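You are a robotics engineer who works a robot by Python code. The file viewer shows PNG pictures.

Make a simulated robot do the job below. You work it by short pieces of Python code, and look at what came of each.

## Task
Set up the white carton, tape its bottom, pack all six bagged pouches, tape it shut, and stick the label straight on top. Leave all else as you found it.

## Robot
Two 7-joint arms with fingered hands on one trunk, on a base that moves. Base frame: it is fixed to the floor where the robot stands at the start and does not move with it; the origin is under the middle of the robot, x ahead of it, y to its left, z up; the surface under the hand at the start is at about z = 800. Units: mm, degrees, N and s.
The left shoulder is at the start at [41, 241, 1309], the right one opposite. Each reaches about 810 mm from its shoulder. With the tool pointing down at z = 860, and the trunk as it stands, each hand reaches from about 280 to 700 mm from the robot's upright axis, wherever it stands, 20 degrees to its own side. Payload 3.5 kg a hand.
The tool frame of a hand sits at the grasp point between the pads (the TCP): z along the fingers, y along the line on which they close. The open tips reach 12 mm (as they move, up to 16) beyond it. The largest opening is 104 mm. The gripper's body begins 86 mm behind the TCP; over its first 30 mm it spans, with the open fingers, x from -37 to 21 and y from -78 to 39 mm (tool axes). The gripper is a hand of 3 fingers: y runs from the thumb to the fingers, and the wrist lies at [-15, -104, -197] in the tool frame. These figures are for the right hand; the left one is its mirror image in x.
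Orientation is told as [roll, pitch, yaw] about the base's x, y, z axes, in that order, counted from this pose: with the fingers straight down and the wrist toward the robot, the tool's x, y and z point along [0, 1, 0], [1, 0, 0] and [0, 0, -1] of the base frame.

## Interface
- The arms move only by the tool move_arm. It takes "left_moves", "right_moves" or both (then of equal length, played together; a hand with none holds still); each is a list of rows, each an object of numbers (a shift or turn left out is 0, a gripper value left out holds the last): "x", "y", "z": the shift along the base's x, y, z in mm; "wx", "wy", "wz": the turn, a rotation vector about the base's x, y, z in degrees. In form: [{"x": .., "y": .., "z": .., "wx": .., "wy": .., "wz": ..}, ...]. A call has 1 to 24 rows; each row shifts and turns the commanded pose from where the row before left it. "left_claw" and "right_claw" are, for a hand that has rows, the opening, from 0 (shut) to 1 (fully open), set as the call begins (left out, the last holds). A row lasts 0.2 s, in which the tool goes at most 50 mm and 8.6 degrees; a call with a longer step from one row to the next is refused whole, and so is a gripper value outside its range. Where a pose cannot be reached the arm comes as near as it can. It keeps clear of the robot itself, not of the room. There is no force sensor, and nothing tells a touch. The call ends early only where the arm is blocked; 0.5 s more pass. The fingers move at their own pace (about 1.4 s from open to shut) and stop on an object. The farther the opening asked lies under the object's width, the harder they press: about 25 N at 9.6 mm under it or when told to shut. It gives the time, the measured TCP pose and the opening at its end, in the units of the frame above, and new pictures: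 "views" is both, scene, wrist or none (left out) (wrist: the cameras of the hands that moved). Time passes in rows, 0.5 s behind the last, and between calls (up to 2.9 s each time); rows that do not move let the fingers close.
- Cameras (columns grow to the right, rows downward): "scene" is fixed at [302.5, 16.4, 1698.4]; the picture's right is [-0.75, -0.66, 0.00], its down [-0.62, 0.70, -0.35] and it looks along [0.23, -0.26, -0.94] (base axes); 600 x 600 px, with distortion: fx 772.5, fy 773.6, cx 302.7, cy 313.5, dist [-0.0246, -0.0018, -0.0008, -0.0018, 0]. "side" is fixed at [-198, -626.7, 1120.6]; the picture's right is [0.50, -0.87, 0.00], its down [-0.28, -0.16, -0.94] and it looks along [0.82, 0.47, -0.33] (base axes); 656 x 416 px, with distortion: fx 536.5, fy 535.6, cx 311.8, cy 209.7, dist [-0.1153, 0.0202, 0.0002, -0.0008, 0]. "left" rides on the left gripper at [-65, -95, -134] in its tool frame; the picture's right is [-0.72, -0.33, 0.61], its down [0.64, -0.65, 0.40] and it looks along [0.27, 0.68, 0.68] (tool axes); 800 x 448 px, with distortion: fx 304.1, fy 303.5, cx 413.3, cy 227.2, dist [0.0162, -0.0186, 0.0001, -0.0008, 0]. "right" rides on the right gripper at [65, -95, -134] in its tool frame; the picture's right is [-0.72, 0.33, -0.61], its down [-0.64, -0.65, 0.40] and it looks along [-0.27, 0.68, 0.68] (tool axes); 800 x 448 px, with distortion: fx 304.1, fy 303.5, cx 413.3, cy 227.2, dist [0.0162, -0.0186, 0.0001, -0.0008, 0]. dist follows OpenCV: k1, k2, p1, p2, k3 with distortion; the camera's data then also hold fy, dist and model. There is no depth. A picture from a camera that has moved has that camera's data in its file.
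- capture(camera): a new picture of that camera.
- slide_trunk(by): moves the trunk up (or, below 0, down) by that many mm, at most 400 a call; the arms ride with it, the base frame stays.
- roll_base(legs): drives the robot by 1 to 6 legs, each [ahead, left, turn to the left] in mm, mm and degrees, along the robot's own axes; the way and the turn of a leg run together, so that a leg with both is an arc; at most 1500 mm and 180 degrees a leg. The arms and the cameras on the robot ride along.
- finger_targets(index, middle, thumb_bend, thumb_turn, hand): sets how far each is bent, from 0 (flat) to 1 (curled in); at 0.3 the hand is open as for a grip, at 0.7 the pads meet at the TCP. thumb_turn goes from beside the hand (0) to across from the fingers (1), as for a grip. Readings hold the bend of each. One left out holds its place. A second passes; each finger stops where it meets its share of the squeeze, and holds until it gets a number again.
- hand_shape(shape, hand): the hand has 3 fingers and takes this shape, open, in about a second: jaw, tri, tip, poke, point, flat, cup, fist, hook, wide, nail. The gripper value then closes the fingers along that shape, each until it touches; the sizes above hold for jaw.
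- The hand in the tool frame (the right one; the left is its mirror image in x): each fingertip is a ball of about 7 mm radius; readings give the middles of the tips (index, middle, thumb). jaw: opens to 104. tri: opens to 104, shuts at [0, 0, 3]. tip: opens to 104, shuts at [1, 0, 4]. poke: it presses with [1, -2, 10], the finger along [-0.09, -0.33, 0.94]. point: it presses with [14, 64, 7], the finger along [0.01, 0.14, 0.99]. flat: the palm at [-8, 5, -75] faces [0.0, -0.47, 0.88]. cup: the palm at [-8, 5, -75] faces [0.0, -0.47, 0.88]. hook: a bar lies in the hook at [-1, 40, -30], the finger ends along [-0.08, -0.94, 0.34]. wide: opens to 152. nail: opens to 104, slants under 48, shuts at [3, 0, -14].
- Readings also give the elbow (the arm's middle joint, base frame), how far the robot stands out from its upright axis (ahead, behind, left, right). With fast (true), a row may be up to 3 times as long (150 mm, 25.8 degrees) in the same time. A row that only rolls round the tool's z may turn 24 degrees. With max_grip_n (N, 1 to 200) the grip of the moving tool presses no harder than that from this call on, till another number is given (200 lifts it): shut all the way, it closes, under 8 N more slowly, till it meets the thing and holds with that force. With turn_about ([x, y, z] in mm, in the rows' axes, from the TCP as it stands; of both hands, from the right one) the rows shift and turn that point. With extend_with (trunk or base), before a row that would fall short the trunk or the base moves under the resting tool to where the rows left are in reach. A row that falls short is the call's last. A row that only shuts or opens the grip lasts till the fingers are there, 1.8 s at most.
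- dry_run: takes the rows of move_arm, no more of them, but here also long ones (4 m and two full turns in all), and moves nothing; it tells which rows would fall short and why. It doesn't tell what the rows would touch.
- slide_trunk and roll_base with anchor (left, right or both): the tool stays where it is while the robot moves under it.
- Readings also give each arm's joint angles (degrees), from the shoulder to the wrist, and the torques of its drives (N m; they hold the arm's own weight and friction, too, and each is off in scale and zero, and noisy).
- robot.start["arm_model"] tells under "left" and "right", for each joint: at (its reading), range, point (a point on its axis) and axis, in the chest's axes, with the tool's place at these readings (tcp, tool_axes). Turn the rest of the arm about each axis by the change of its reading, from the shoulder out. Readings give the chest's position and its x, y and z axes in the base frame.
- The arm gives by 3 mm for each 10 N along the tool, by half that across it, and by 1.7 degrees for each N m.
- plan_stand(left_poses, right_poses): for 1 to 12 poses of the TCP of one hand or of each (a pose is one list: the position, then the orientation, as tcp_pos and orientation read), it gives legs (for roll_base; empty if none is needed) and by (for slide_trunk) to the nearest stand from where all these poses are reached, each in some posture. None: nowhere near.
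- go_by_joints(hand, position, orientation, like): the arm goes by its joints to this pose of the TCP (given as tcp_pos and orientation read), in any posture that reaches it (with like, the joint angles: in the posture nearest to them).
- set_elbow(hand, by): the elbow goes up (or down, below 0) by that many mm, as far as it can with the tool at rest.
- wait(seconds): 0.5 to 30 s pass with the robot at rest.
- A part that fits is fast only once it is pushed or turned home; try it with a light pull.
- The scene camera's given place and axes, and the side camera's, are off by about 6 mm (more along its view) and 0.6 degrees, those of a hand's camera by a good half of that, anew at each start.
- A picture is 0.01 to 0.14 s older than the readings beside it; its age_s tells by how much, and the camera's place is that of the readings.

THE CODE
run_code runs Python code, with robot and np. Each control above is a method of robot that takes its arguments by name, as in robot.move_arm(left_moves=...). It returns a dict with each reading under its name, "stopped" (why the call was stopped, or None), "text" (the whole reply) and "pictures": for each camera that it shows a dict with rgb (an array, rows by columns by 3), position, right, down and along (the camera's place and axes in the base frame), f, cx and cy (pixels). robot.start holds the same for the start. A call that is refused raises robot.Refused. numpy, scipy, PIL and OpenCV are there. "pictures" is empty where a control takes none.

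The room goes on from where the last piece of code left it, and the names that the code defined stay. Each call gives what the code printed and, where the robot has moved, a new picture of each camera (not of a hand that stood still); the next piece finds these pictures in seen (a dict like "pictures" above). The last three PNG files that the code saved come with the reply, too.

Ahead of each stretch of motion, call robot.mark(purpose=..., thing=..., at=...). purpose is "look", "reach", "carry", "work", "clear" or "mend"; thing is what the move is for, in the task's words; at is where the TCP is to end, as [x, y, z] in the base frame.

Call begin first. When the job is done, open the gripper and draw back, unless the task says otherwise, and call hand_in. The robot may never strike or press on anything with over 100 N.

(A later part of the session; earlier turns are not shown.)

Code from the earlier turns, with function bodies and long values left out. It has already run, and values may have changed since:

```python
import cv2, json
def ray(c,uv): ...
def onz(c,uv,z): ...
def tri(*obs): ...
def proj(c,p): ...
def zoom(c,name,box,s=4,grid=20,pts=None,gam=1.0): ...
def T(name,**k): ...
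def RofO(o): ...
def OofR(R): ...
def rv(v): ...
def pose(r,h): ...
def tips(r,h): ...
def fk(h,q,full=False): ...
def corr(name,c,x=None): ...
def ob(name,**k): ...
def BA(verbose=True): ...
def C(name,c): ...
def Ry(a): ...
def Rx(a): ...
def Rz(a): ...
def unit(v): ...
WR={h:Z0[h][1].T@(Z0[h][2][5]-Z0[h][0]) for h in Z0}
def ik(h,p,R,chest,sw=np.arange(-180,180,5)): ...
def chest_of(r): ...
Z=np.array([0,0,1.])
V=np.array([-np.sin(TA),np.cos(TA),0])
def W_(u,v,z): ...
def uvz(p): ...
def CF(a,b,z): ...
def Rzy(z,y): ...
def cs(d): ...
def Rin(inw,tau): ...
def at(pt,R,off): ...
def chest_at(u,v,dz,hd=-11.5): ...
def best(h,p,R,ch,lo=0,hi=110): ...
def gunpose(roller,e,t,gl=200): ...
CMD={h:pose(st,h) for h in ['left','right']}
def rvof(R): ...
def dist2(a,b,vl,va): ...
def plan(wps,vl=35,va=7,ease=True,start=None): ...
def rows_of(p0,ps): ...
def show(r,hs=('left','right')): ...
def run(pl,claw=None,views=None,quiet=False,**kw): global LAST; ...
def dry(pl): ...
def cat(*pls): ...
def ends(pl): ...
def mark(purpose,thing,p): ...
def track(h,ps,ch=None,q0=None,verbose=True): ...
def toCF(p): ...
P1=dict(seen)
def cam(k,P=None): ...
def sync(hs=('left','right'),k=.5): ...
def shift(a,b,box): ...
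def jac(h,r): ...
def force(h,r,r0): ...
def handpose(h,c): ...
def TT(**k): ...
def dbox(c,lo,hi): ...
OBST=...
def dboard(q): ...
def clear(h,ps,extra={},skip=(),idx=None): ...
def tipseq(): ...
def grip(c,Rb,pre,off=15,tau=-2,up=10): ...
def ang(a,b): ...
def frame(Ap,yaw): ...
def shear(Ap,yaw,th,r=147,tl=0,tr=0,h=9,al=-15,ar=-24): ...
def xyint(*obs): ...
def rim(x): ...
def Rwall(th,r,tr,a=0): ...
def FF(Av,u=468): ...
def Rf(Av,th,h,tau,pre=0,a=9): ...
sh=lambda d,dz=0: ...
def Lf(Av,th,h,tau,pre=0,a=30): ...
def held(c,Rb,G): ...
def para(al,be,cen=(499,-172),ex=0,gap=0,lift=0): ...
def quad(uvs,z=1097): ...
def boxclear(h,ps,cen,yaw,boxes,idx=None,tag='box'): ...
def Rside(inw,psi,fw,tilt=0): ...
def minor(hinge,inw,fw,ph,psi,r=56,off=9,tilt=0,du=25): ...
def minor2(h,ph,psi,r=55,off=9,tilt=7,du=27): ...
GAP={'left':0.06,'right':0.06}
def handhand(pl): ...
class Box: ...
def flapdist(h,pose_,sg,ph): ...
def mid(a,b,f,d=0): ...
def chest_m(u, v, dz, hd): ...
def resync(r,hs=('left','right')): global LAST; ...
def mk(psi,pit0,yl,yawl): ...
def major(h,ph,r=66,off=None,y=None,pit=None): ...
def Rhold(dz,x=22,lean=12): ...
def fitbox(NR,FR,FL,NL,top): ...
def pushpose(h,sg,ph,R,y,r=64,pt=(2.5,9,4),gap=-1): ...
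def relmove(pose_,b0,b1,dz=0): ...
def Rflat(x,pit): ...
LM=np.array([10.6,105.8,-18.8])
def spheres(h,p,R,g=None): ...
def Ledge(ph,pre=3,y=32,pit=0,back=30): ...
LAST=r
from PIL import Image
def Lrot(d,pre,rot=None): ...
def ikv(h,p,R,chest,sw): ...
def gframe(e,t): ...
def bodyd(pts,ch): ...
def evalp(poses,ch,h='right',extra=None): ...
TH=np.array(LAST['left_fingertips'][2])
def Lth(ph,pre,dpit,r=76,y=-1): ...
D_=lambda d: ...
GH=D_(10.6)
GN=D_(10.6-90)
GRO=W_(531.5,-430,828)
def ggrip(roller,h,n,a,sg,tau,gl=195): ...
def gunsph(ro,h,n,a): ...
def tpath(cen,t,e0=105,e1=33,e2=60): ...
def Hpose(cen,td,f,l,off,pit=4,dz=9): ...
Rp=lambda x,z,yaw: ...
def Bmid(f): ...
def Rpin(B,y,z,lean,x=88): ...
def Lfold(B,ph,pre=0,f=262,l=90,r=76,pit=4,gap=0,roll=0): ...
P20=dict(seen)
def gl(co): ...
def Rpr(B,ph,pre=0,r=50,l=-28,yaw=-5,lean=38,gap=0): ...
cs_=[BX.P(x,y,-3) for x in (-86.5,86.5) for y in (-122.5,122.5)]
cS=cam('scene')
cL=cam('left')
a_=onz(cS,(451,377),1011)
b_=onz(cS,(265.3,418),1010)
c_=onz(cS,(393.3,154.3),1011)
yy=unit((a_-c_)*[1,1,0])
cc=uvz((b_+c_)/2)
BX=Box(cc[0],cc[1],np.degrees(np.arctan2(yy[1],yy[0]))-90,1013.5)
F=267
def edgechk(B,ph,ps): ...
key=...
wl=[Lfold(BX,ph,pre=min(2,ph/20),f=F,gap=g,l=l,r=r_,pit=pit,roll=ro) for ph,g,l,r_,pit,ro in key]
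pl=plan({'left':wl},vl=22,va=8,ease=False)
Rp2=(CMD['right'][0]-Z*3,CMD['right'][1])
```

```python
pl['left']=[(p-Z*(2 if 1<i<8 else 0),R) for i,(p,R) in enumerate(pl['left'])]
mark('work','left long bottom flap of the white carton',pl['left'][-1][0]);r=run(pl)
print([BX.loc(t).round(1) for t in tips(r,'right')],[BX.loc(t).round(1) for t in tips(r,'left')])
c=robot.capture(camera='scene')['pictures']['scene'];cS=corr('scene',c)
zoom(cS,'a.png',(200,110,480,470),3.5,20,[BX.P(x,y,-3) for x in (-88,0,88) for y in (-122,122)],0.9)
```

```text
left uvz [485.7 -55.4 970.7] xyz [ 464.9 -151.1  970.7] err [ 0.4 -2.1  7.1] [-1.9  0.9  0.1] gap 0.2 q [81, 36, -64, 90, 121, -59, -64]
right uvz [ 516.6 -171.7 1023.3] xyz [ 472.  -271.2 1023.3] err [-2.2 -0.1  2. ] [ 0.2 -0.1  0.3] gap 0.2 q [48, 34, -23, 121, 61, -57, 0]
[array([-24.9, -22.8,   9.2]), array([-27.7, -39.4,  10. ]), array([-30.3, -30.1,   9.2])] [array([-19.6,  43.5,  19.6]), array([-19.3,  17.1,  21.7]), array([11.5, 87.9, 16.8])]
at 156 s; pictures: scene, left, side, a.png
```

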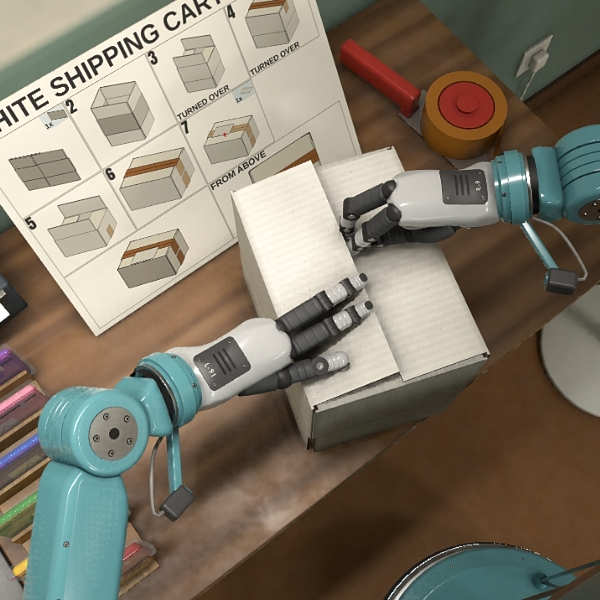

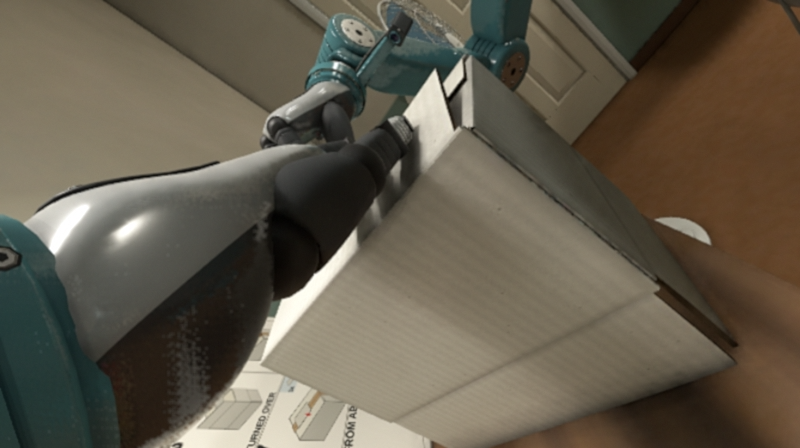

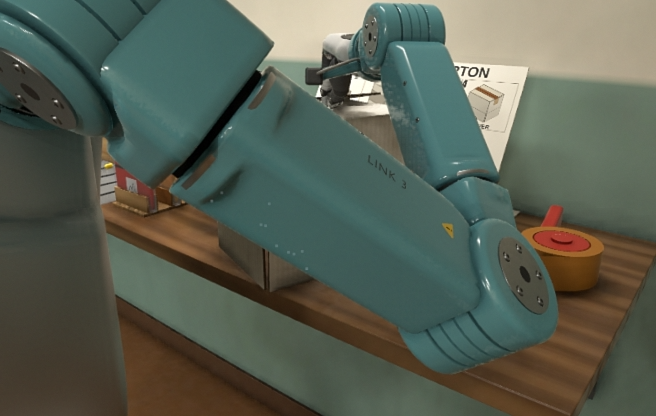

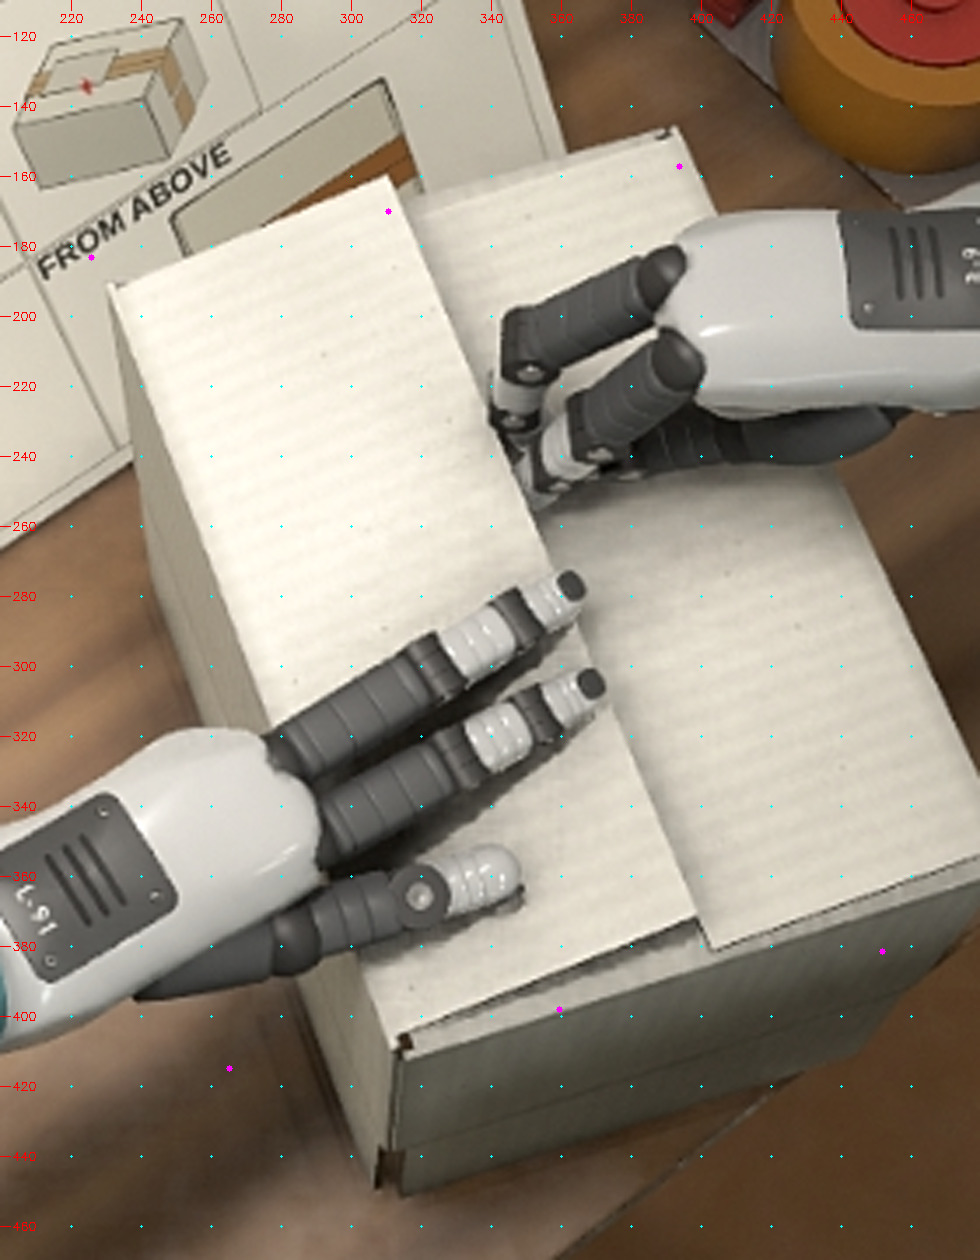

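```python
P24=dict(seen);cL=cam('left')
zoom(cS,'a.png',(280,320,510,470),5,20,None,0.9)
zoom(cL,'b.png',(380,30,520,150),8,20,None,0.7)
a_=onz(cS,(488.5,354.5),1011);b_=onz(cS,(311,410),1011);c_=onz(cS,(393,145.5),1011);d_=onz(cS,(229.8,191),1011)
yy=unit((a_-c_+b_-d_)*[1,1,0]);cc=uvz((a_+b_+c_+d_)/4);BX=Box(cc[0],cc[1],np.degrees(np.arctan2(yy[1],yy[0]))-90,1013.5);print(cc,BX.yaw,BX.loc(np.array([a_,b_,c_,d_])).round(1),uvz(a_))
print([BX.loc(t).round(1) for t in tips(LAST,'left')],[BX.loc(t).round(1) for t in tips(LAST,'right')])
def tapemarg(B,top=None,st=(-30,-135,5.3),tau=28):
    cen=B.P(0,0,0);t=B.y;ps=[];ex=[];gb=99
    for ro,e in tpath(cen,t):
        h,n,a=gframe(e,t);ps.append(ggrip(ro,h,n,a,1,tau,197));ex.append(np.array([ro+h*293+n*35]));c2,r2=gunsph(ro,h,n,a);gb=min(gb,(dboard(uvz(c2))-r2).min())
    print('board',round(gb))
    for dz in (0,-40,-80,-130,-180): print(dz,evalp(ps,chest_m(st[0],st[1],dz,st[2]-11.5),extra=ex))
tapemarg(BX)
```

```text
[ 500.3 -153.3 1011. ] 61.304711661823575 [[ -87.9  123.6   -2.5]
 [  87.9  117.4   -2.5]
 [ -88.5 -118.    -2.5]
 [  88.5 -123.    -2.5]] [ 356.3 -200.7 1011. ]
[array([10. , 47.2, 19.6]), array([ 6.1, 21.1, 21.7]), array([47.9, 86. , 16.8])] [array([ -5.8, -17.4,   9.2]), array([-11.3, -33.3,  10. ]), array([-12.4, -23.7,   9.2])]
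board 42
0 (np.float64(12.60450895722197), array([13., 40., 48., 31., 30., 23., 36.]))
-40 (np.float64(17.20605530856681), array([33., 49., 43., 23., 21., 17., 26.]))
-80 (np.float64(10.640499188579467), array([49., 45., 36., 16., 13., 11., 17.]))
-130 (np.float64(0.7565668649536128), array([47., 43., 31.,  8.,  4.,  1.,  8.]))
-180 (np.float64(-10.959831092058975), array([ 44.,  44.,  27.,   3.,  -9., -11.,  -1.]))
at 156 s; pictures: a.png, b.png
```

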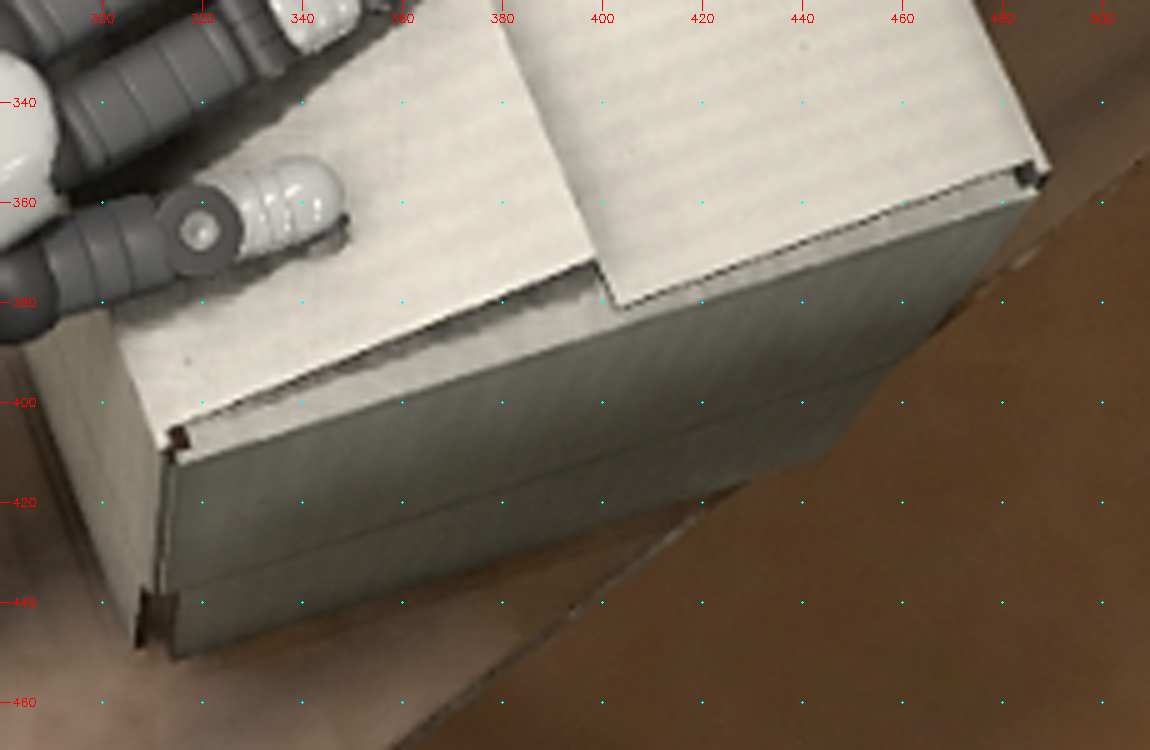

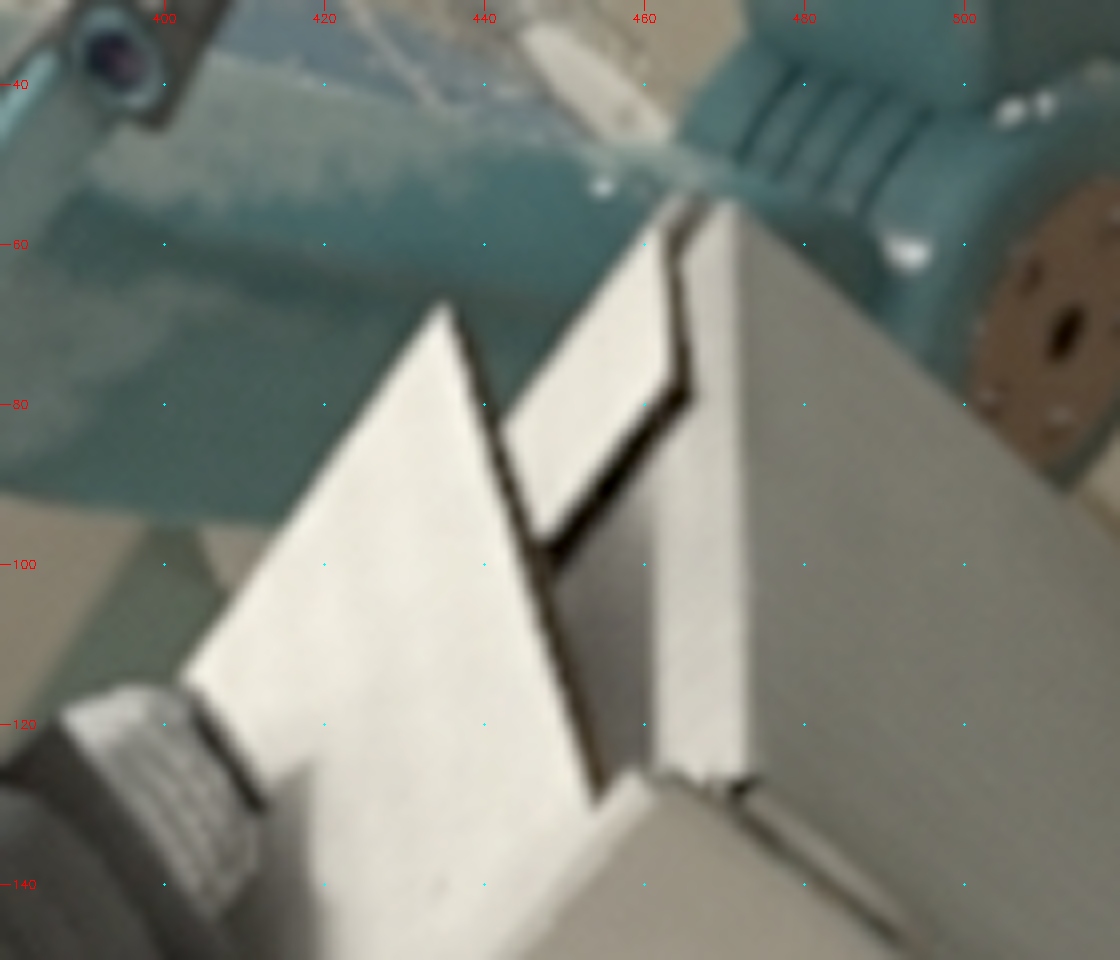

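```python
def loadpose(h,ps,pt,Fv):
    """commanded pose that settles at ps when the world pushes with Fv (N) at pt"""
    p,R=ps;w=p+R@WR[h];M=np.cross((pt-w)/1000,Fv);Rr_=rv(-1.7*M);return (w+Rr_@(p-w)-.2*np.array(Fv),Rr_@R)
F=272
def LH(ph,Fz,**k):
    ps=Lfold(BX,ph,f=F,**k);return loadpose('left',ps,ps[0]+ps[1]@(TH*.6+LM*.4),Z*Fz)
p_,R_=CMD['left']
w1=[(p_+Z*22+BX.x*2,R_),(p_+Z*52+BX.x*8,R_),LH(42,0,l=93,r=73,pit=0,roll=30,gap=8),LH(47,0,l=93,r=73,pit=0,roll=28),LH(60,1.5,l=93,r=73,pit=1,roll=23),LH(72,2.5,l=93,r=73,pit=2,roll=16),LH(80,3,l=93,r=73,pit=3,roll=12)]
for ph,ps_ in zip((70,44,44,47,60,72,80),w1): print([BX.loc(ps_[0]+ps_[1]@np.array(t)).round() for t in LAST['left_fingertips']],edgechk(BX,ph,ps_))
pl=plan({'left':w1},vl=25,va=8,ease=False);print(len(pl['left']));handhand({'left':pl['left'],'right':[CMD['right']]*len(pl['left'])});track('left',pl['left'])
hold=LH(90,11,l=93,r=73,pit=4,roll=5,gap=-1);print([BX.loc(hold[0]+hold[1]@np.array(t)).round() for t in LAST['left_fingertips']],LAST['left_fingertips'])
for dz in (-30,-180): print(evalp([hold],chest_m(-30,-135,dz,-6.2),'left'))
```

```text
[array([11., 49., 32.]), array([ 7., 23., 33.]), array([49., 87., 30.])] (np.float64(-7.0), np.int64(0))
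[array([17., 49., 62.]), array([13., 23., 63.]), array([55., 87., 60.])] (np.float64(-3.0), np.int64(4))
[array([14., 57., 76.]), array([11., 33., 86.]), array([50., 95., 62.])] (np.float64(5.0), np.int64(3))
[array([ 3., 57., 66.]), array([ 0., 32., 76.]), array([39., 95., 53.])] (np.float64(-4.0), np.int64(3))
[array([-8., 56., 48.]), array([-10.,  31.,  56.]), array([28., 96., 38.])] (np.float64(-6.0), np.int64(3))
[array([-15.,  55.,  29.]), array([-17.,  29.,  34.]), array([20., 96., 24.])] (np.float64(-9.0), np.int64(3))
[array([-18.,  55.,  16.]), array([-20.,  28.,  19.]), array([17., 96., 14.])] (np.float64(-10.0), np.int64(3))
8
hand-hand [25, 23, 29, 33, 33, 27, 33, 28]
left [(70, 44, 2), (70, 42, 3), (70, 44, 4), (70, 44, 5), (70, 39, 5), (70, 39, 5), (70, 40, 5), (70, 42, 4)] [ 79.  38. -63. 102. 108. -52. -50.]
[array([-16.,  56., -17.]), array([-17.,  29., -18.]), array([ 19.,  98., -12.])] [[-13.4, 96.7, -25.7], [10.8, 105.1, -19.3], [-41.5, 55.8, -47.8]]
(np.float64(52.34472828623785), array([52.]))
(np.float64(46.160093215185555), array([46.]))
at 156 s; pictures: none, as the robot has not moved
```

```python
mark('work','long bottom flaps of the white carton',hold[0])
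pr,Rr0=CMD['right']
pa={'left':pl['left'],'right':[CMD['right']]*len(pl['left'])}
wl=[LH(80,3.5,l=93,r=73,pit=3,roll=11),LH(82,5,l=93,r=73,pit=3,roll=10),LH(87,7,l=93,r=73,pit=4,roll=7),LH(90,9,l=93,r=73,pit=4,roll=5,gap=-1),hold]
wr=[(pr+Z*10-BX.x*4,Rr0),(pr+Z*32-BX.x*20-BX.y*5,Rr0),(pr+Z*55-BX.x*45-BX.y*12,rv(Z*-5)@Rr0),(pr+Z*68-BX.x*70-BX.y*20,rv(Z*-12)@Rr0),(pr+Z*72-BX.x*85-BX.y*25,rv(Z*-18)@Rr0)]
pb={'left':wl,'right':wr};pl2=cat(pa,pb);clear('right',wr);track('right',wr)
r=run(pl2)
print([BX.loc(t).round(1) for t in tips(r,'left')],r['left_joint torques'])
c=robot.capture(camera='scene')['pictures']['scene'];cS=corr('scene',c)
zoom(cS,'a.png',(210,120,510,470),3.5,20,[BX.P(x,y,-3) for x in (-88,0,88) for y in (-122,122)],1.3)
```

```text
right clear {}
right [(40, 22, 1), (40, 22, 4), (40, 19, 6), (40, 15, 7), (40, 12, 5)] [ 52.  44. -14. 132.  53. -69.  21.]
left uvz [460.2 -71.6 957.4] xyz [ 436.7 -161.9  957.4] err [ 0.7 -2.9 15.9] [-3.   1.6  0.7] gap 0.2 q [82, 38, -69, 98, 114, -52, -49]
right uvz [ 515.5 -258.8 1093.7] xyz [ 453.6 -356.4 1093.7] err [-1.8  1.3  0.4] [ 0.2 -0.2  0.3] gap 0.2 q [52, 43, -13, 132, 53, -69, 20]
[array([-14.5,  51.6,   5. ]), array([-16.9,  27. ,   5.3]), array([19.2, 93.4,  7.3])] [2.53, 3.46, -3.56, -0.54, -4.03, -5.41, -1.27]
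at 160 s; pictures: scene, right, left, side, a.png
```

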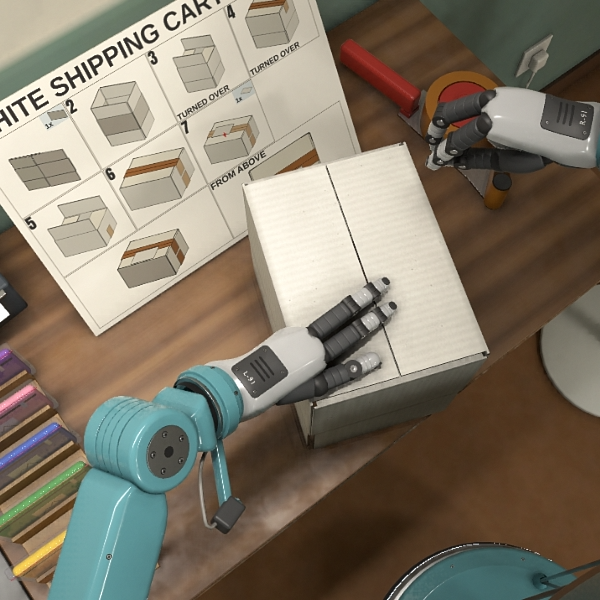

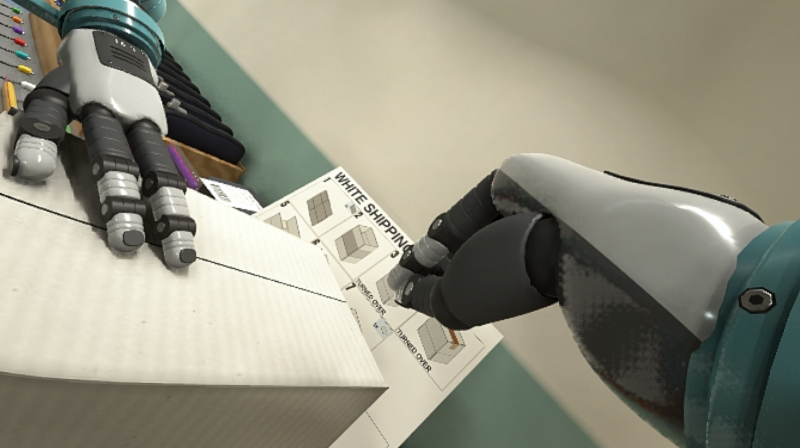

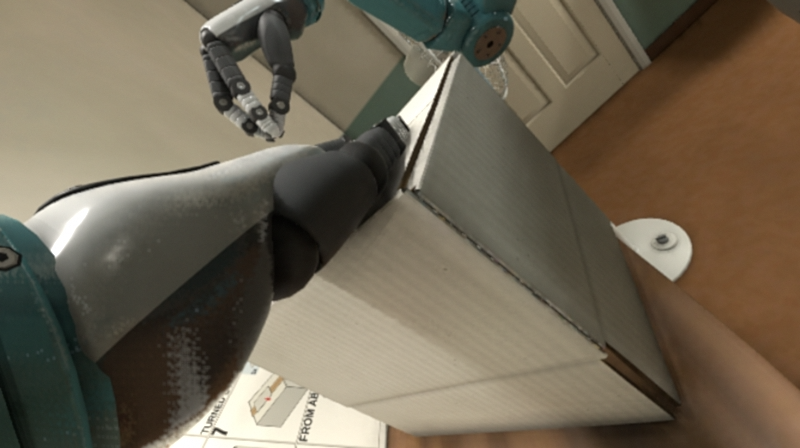

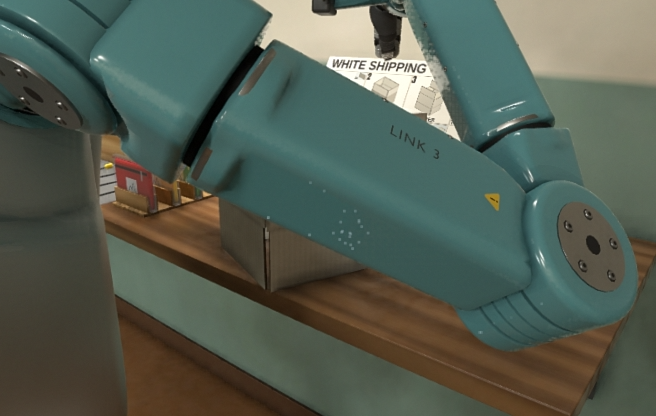

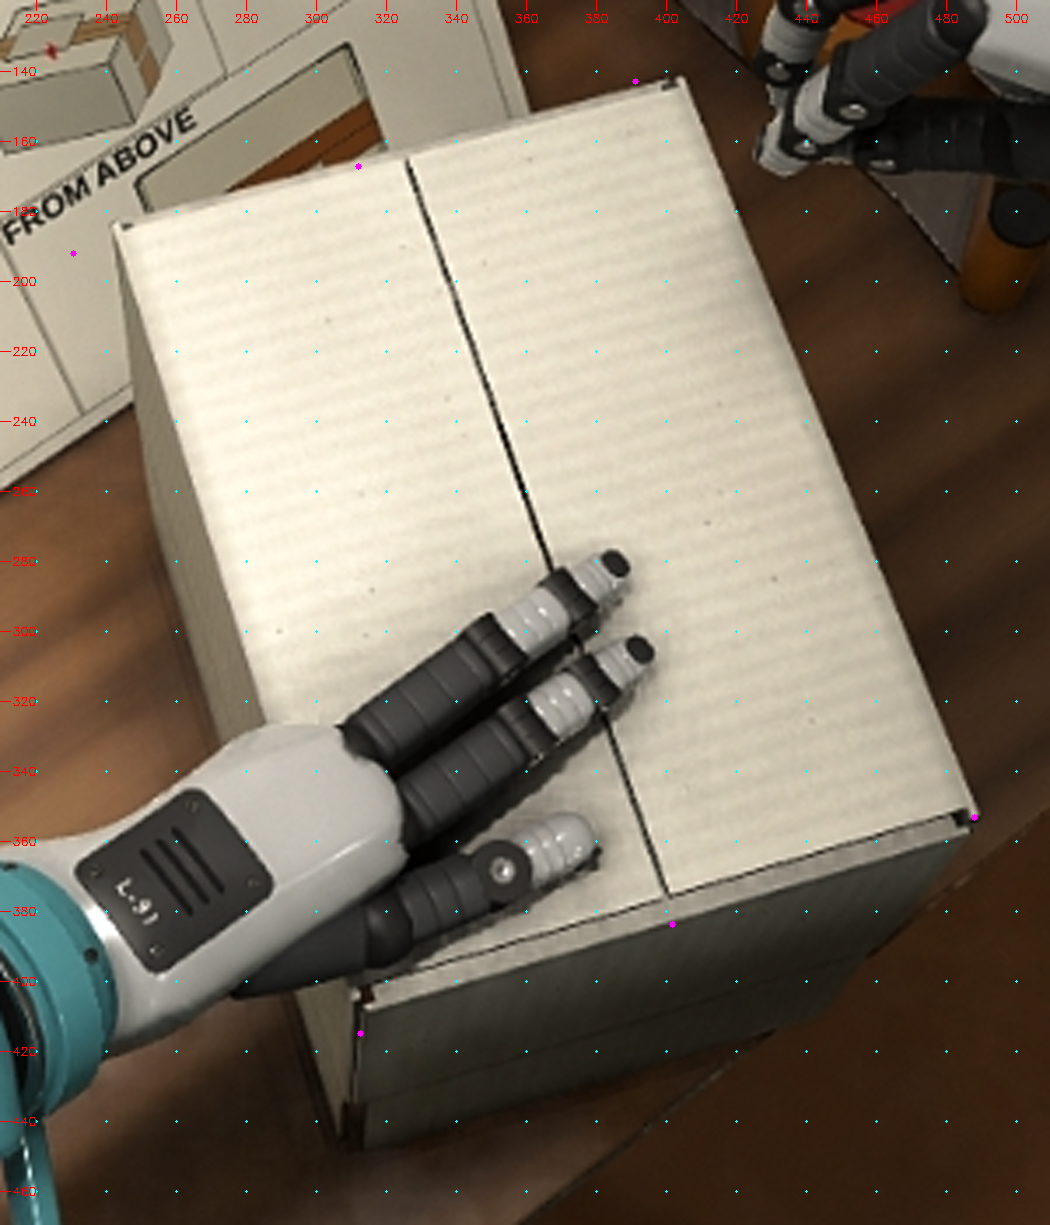

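```python
P25=dict(seen)
def fit4(cS,NRp,NLp,FRp,FLp,z,top):
    a_,b_,c_,d_=[onz(cS,p,z) for p in (NRp,NLp,FRp,FLp)]
    yy=unit((a_-c_+b_-d_)*[1,1,0]);cc=uvz((a_+b_+c_+d_)/4);B=Box(cc[0],cc[1],np.degrees(np.arctan2(yy[1],yy[0]))-90,top);print(cc.round(1),round(B.yaw,1),B.loc(np.array([a_,b_,c_,d_])).round(1));return B
BX=fit4(cS,(488.5,353.5),(311,406),(404.5,141),(241.8,184),1011,1013.5)
print('seam',BX.loc(onz(cS,(326,165.5),1013)).round(1),BX.loc(onz(cS,(400.5,376),1013)).round(1))
def loadpose(h,ps,pt,Fv):
    p,R=ps;Fv=np.array(Fv,float);M=np.cross((pt-p)/1000,Fv);return (p-.15*Fv-.15*R[:,2]*(R[:,2]@Fv),rv(-1.7*M)@R)
def wrench(h,r=None):
    p,R=pose(r or LAST,h);d=p-CMD[h][0];z=R[:,2];return (d/.15-z*(z@d)/.3).round(1),(rvof(R@CMD[h][1].T)/1.7).round(2)
print(wrench('left'))
tapemarg(BX)
GAP['right']=.4
def gpick(tau,gl,roll=0,dz=0):
    p,R=ggrip(GRO,GH,GN,Z,1,tau,gl);R=rv(GH*roll)@R;return at(p+Z*dz,R,(-2,0,3))
for tau,roll in [(25,0),(20,0),(25,5),(20,5),(30,5)]:
    g=gpick(tau,194,roll);print(tau,roll,uvz(g[0]+g[1]@WR['right']).round(),evalp([g],chest_of(LAST)));clear('right',[g],skip=('gun',))
    c2,r2=spheres('right',*g);e=dbox(BX.loc(c2),(-89,-123,-213),(89,123,0))-r2;q=c2-(GRO+GH*104+GN*60);dr=np.hypot(np.maximum(np.hypot(q[:,0],q[:,1])-54,0),np.maximum(q[:,2]-27,0))-r2;print('  box',e.min().round(),e.argmin(),'roll',dr.min().round(),dr.argmin())
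```

```text
[ 500.3 -160.9 1011. ] 58.2 [[ -87.6  120.5   -2.5]
 [  87.6  121.1   -2.5]
 [ -88.3 -121.7   -2.5]
 [  88.3 -119.8   -2.5]]
seam [  -0.1 -115.4   -0.5] [ -0.1 118.   -0.5]
(array([  5. , -37. ,  64.7]), array([-1.8,  0.9,  0.4]))
board 45
0 (np.float64(20.174273081922095), array([20., 48., 48., 30., 30., 28., 36.]))
-40 (np.float64(21.45346396884645), array([40., 47., 41., 22., 21., 23., 26.]))
-80 (np.float64(13.310076886823254), array([47., 43., 35., 15., 13., 17., 18.]))
-130 (np.float64(4.2101894141706), array([44., 45., 29.,  8.,  4.,  7.,  8.]))
-180 (np.float64(-4.872719973342307), array([45., 45., 25.,  2., -4., -5., -1.]))
25 0 [ 615. -344. 1004.] (np.float64(22.419429359770948), array([22.]))
right clear {'table': (14, 0, 1), 'board': (36, 0, 17)}
  box 7.0 16 roll 5.0 6
20 0 [ 630. -341. 1012.] (np.float64(11.56993877623263), array([12.]))
right clear {'table': (15, 0, 1), 'board': (24, 0, 17)}
  box 13.0 16 roll 8.0 6
25 5 [ 617. -359. 1012.] (np.float64(21.93789336445907), array([22.]))
right clear {'table': (12, 0, 1), 'board': (39, 0, 17)}
  box 22.0 16 roll 5.0 6
20 5 [ 633. -357. 1020.] (np.float64(10.914751371197873), array([11.]))
right clear {'table': (13, 0, 1), 'board': (27, 0, 17)}
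  box 28.0 16 roll 8.0 6
30 5 [ 603. -361. 1003.] (np.float64(31.997612250665227), array([32.]))
right clear {'table': (11, 0, 1), 'board': (51, 0, 17)}
  box 19.0 16 roll 2.0 6
at 160 s; pictures: none, as the robot has not moved
```

```python
gg=gpick(26,194,8);pre=(gg[0]+Z*62,gg[1])
pl_,Rl_=pose(LAST,'left');hold2=(pl_+(CMD['left'][0]-pl_)*.5,rv(.5*rvof(CMD['left'][1]@Rl_.T))@Rl_)
w1=mid(CMD['right'],pre,.55,Z*45-V*25)
pl=plan({'right':[w1,pre]});n_=len(pl['right']);print(n_)
pl['left']=[mid(CMD['left'],hold2,min(1,(i+1)/3),Z*0) for i in range(n_)]
BODYB={'box':((-89,-123,800),(89,123,1014))}
boxclear('right',pl['right']+[gg],BX.P(0,0,0),BX.yaw,BODYB);clear('right',pl['right']);o,q=track('right',pl['right']+[gg]);handhand(pl);r=dry(pl)
```

```text
18
right box {'box': (30, 18, 16)}
right clear {'gun': (15, 17, 1), 'board': (57, 17, 2)}
right [(40, 13, 3), (40, 13, 5), (40, 14, 5), (40, 16, 5), (40, 17, 5), (40, 19, 5), (40, 22, 4), (40, 25, 4), (40, 28, 4), (40, 26, 4), (40, 24, 4), (40, 23, 5), (40, 22, 5), (40, 21, 6), (40, 22, 7), (40, 23, 8), (40, 25, 10), (40, 26, 6), (40, 34, 7)] [ 70.  20. -35.  51.   8. -80. 107.]
hand-hand [126, 136, 147, 158, 170, 170, 167, 166, 167, 172, 179, 188, 184, 182, 182, 186, 194, 199]
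every row is in reach
left fingertips at the last pose, as now bent (base frame): [[407.0, -238.0, 1009.0], [427.0, -252.0, 1008.0], [386.0, -188.0, 1011.0]]
right fingertips at the last pose, as now bent (base frame): [[635.0, -569.0, 891.0], [620.0, -569.0, 885.0], [627.0, -565.0, 892.0]]
at 160 s; pictures: scene, side
```

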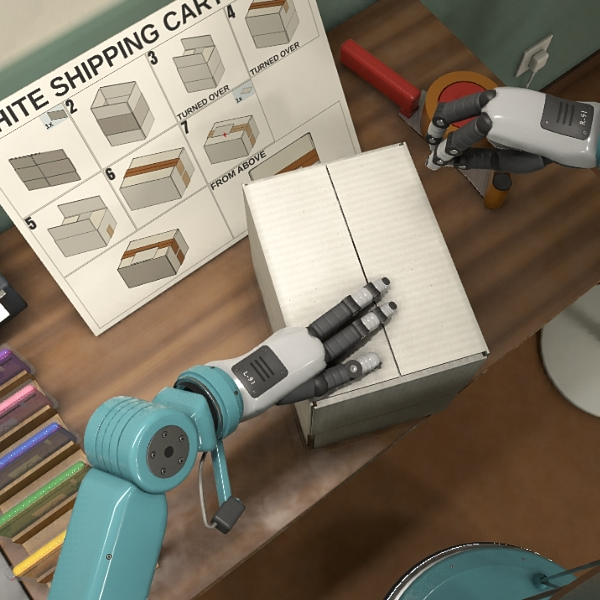

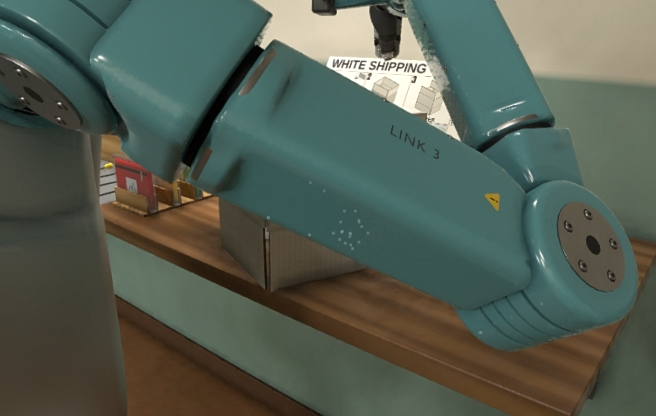

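```python
print(uvz(np.array(LAST['right_elbow'])))
def elbows(h,ps,sw,ch=None):
    ch=ch or chest_of(LAST);o=[]
    for p,R in ps:
        k=ikv(h,p,R,ch,np.array([sw],float));e=uvz(k[2][0]);o.append((e.round().astype(int).tolist(),round(float(dbox(e,*OBST['fan']))-65)))
    return o
print(elbows('right',[CMD['right']]+pl['right'][::3]+[gg],40))
print(elbows('right',pl['right'][::3]+[gg],60))
for k in ('P19','P24','P25'): zoom(cam('left',globals()[k]),k+'.png',(380,0,800,300),2.5,20,[W_(u,-605,z) for u in (100,235,370) for z in (770,975,1180)],0.7)
```

```text
[ 263.5 -552.5  974.1]
[([264, -555, 978], -15), ([263, -556, 977], -16), ([261, -555, 974], -15), ([270, -544, 971], -4), ([288, -524, 974], 16), ([310, -499, 982], 41), ([335, -466, 999], 74), ([344, -432, 995], 108)]
[([244, -607, 1045], -67), ([244, -606, 1041], -66), ([258, -594, 1036], -54), ([282, -572, 1035], -32), ([308, -542, 1035], -2), ([337, -498, 1039], 42), ([349, -454, 1021], 86)]
at 160 s; pictures: P19.png, P24.png, P25.png
```

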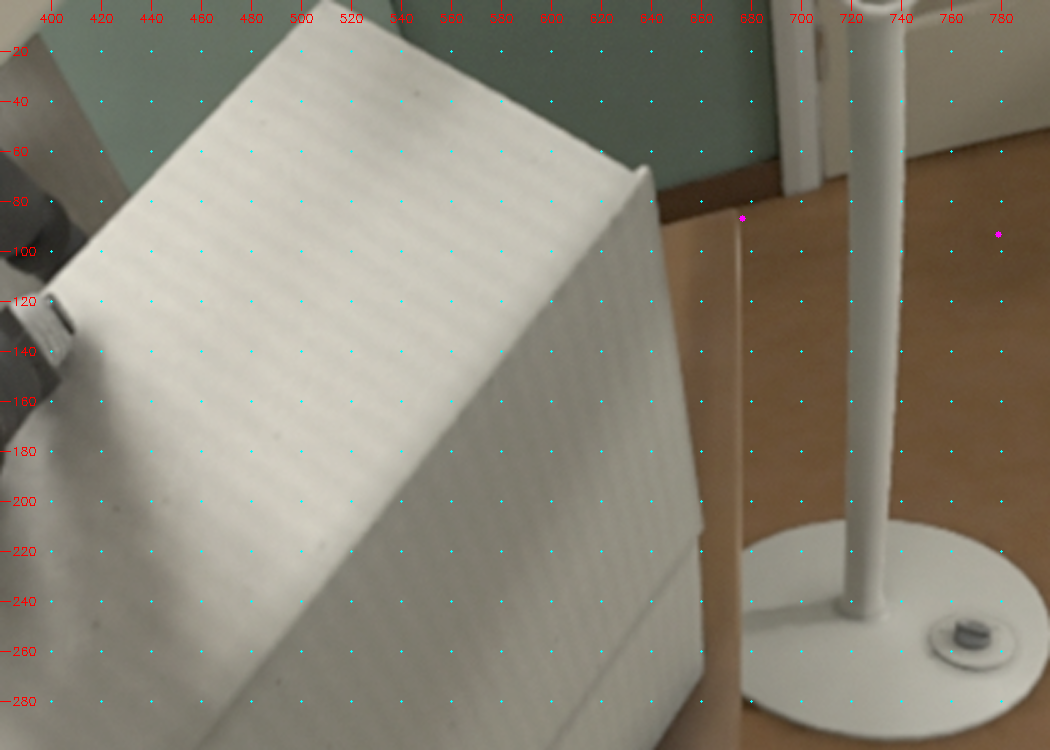

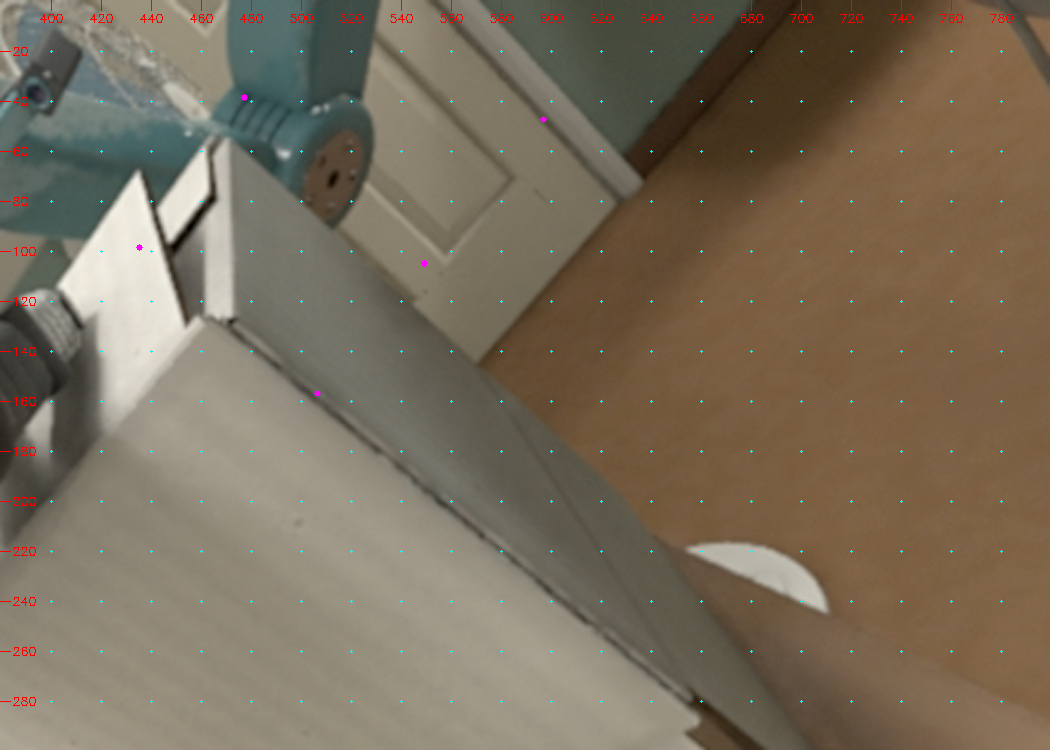

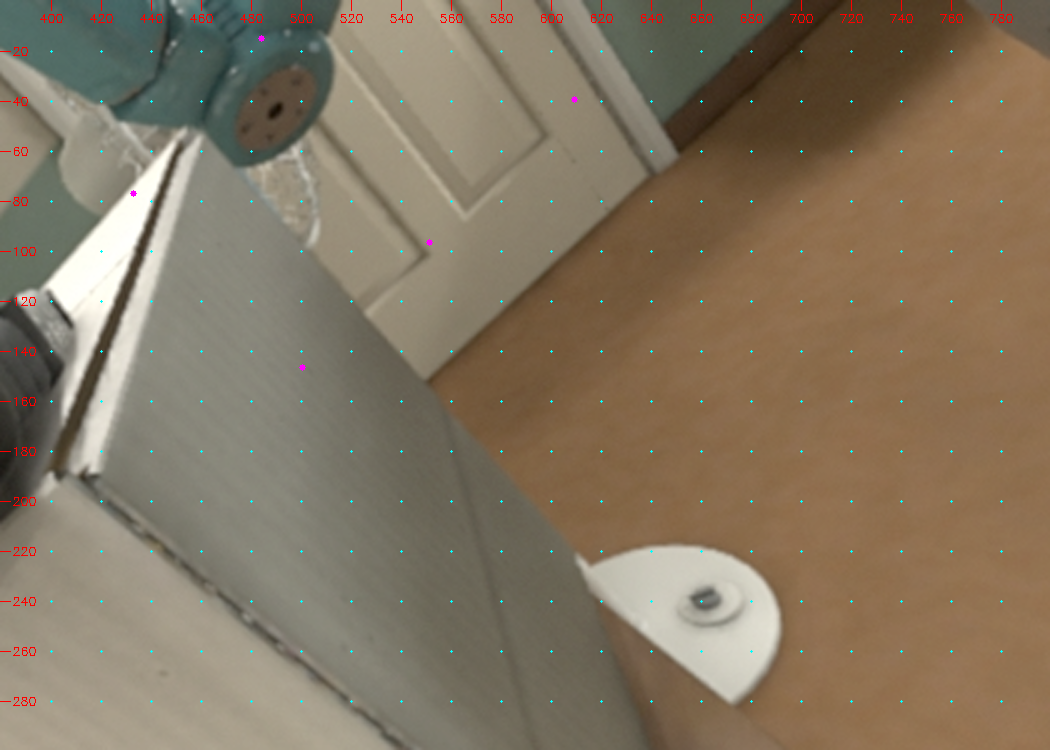

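```python
fanc=W_(260,-800,975);ims=[];FANP=[]
for k in ['P%d'%i for i in range(26)]:
    for cn in ('left','right'):
        if cn in globals()[k]:
            c=cam(cn,globals()[k]);d=fanc-c['position']
            if d@c['along']>.55*np.linalg.norm(d):
                u_,v_=proj(c,[fanc])[0]
                if 20<u_<780 and 20<v_<430: FANP.append((k,cn,int(u_),int(v_)))
print(FANP)
tiles=[]
for k,cn,u_,v_ in FANP:
    im=np.pad(globals()[k][cn]['rgb'],((120,120),(120,120),(0,0)))[v_:v_+240,u_:u_+240].copy();cv2.putText(im,k+cn[0],(3,235),0,.5,(255,255,0),1);tiles.append(im)
while len(tiles)%6: tiles.append(tiles[0]*0)
Image.fromarray(np.vstack([np.hstack(tiles[i:i+6]) for i in range(0,len(tiles),6)])).save('a.png')
```

```text
[('P1', 'left', 511, 401), ('P7', 'left', 501, 374), ('P8', 'left', 531, 411), ('P9', 'left', 544, 420), ('P23', 'left', 449, 54), ('P24', 'left', 452, 61), ('P25', 'left', 457, 34)]
at 160 s; pictures: a.png
```

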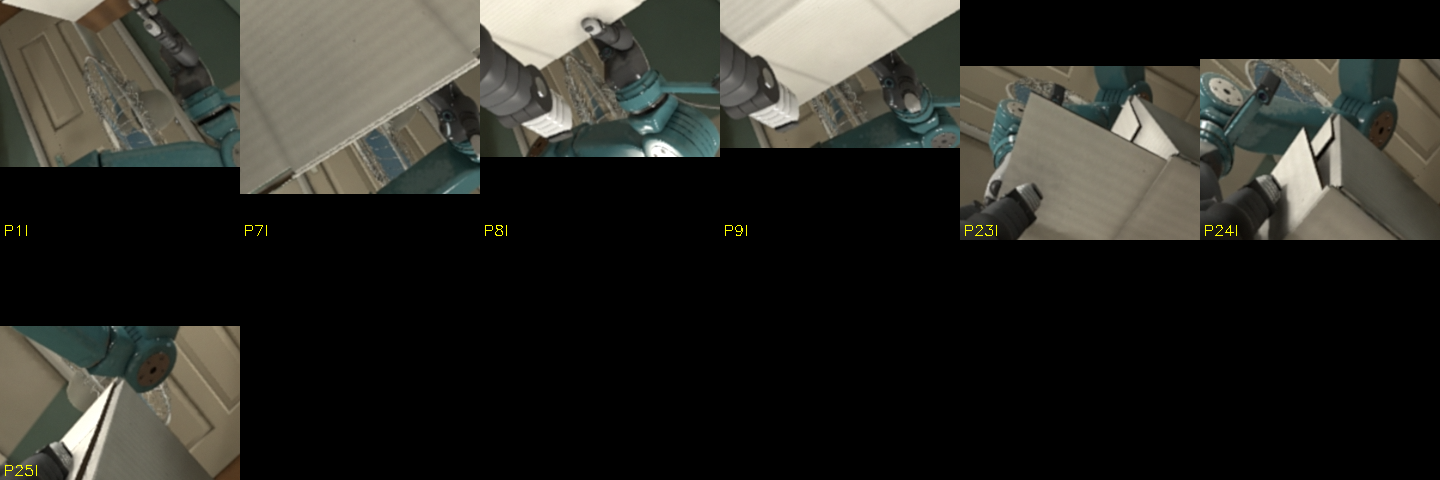

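```python
zoom(cam('left',P1),'a.png',(430,310,630,448),6,20,None,0.7)
zoom(cam('left',P20),'b.png',(510,0,720,120),6,20,None,0.7)
zoom(cam('left',P25),'c.png',(370,0,550,120),7,20,None,0.7)
for k in ('P1','P20','P25','P23','P24'): print(k,uvz(cam('left',globals()[k])['position']))
```

```text
P1 [ 490.   210.  1013.6]
P20 [ 395.   257.8 1112. ]
P25 [ 390.1   57.4 1036.5]
P23 [ 479.3  185.6 1088.7]
P24 [ 421.7   83.2 1035.8]
at 160 s; pictures: a.png, b.png, c.png
```

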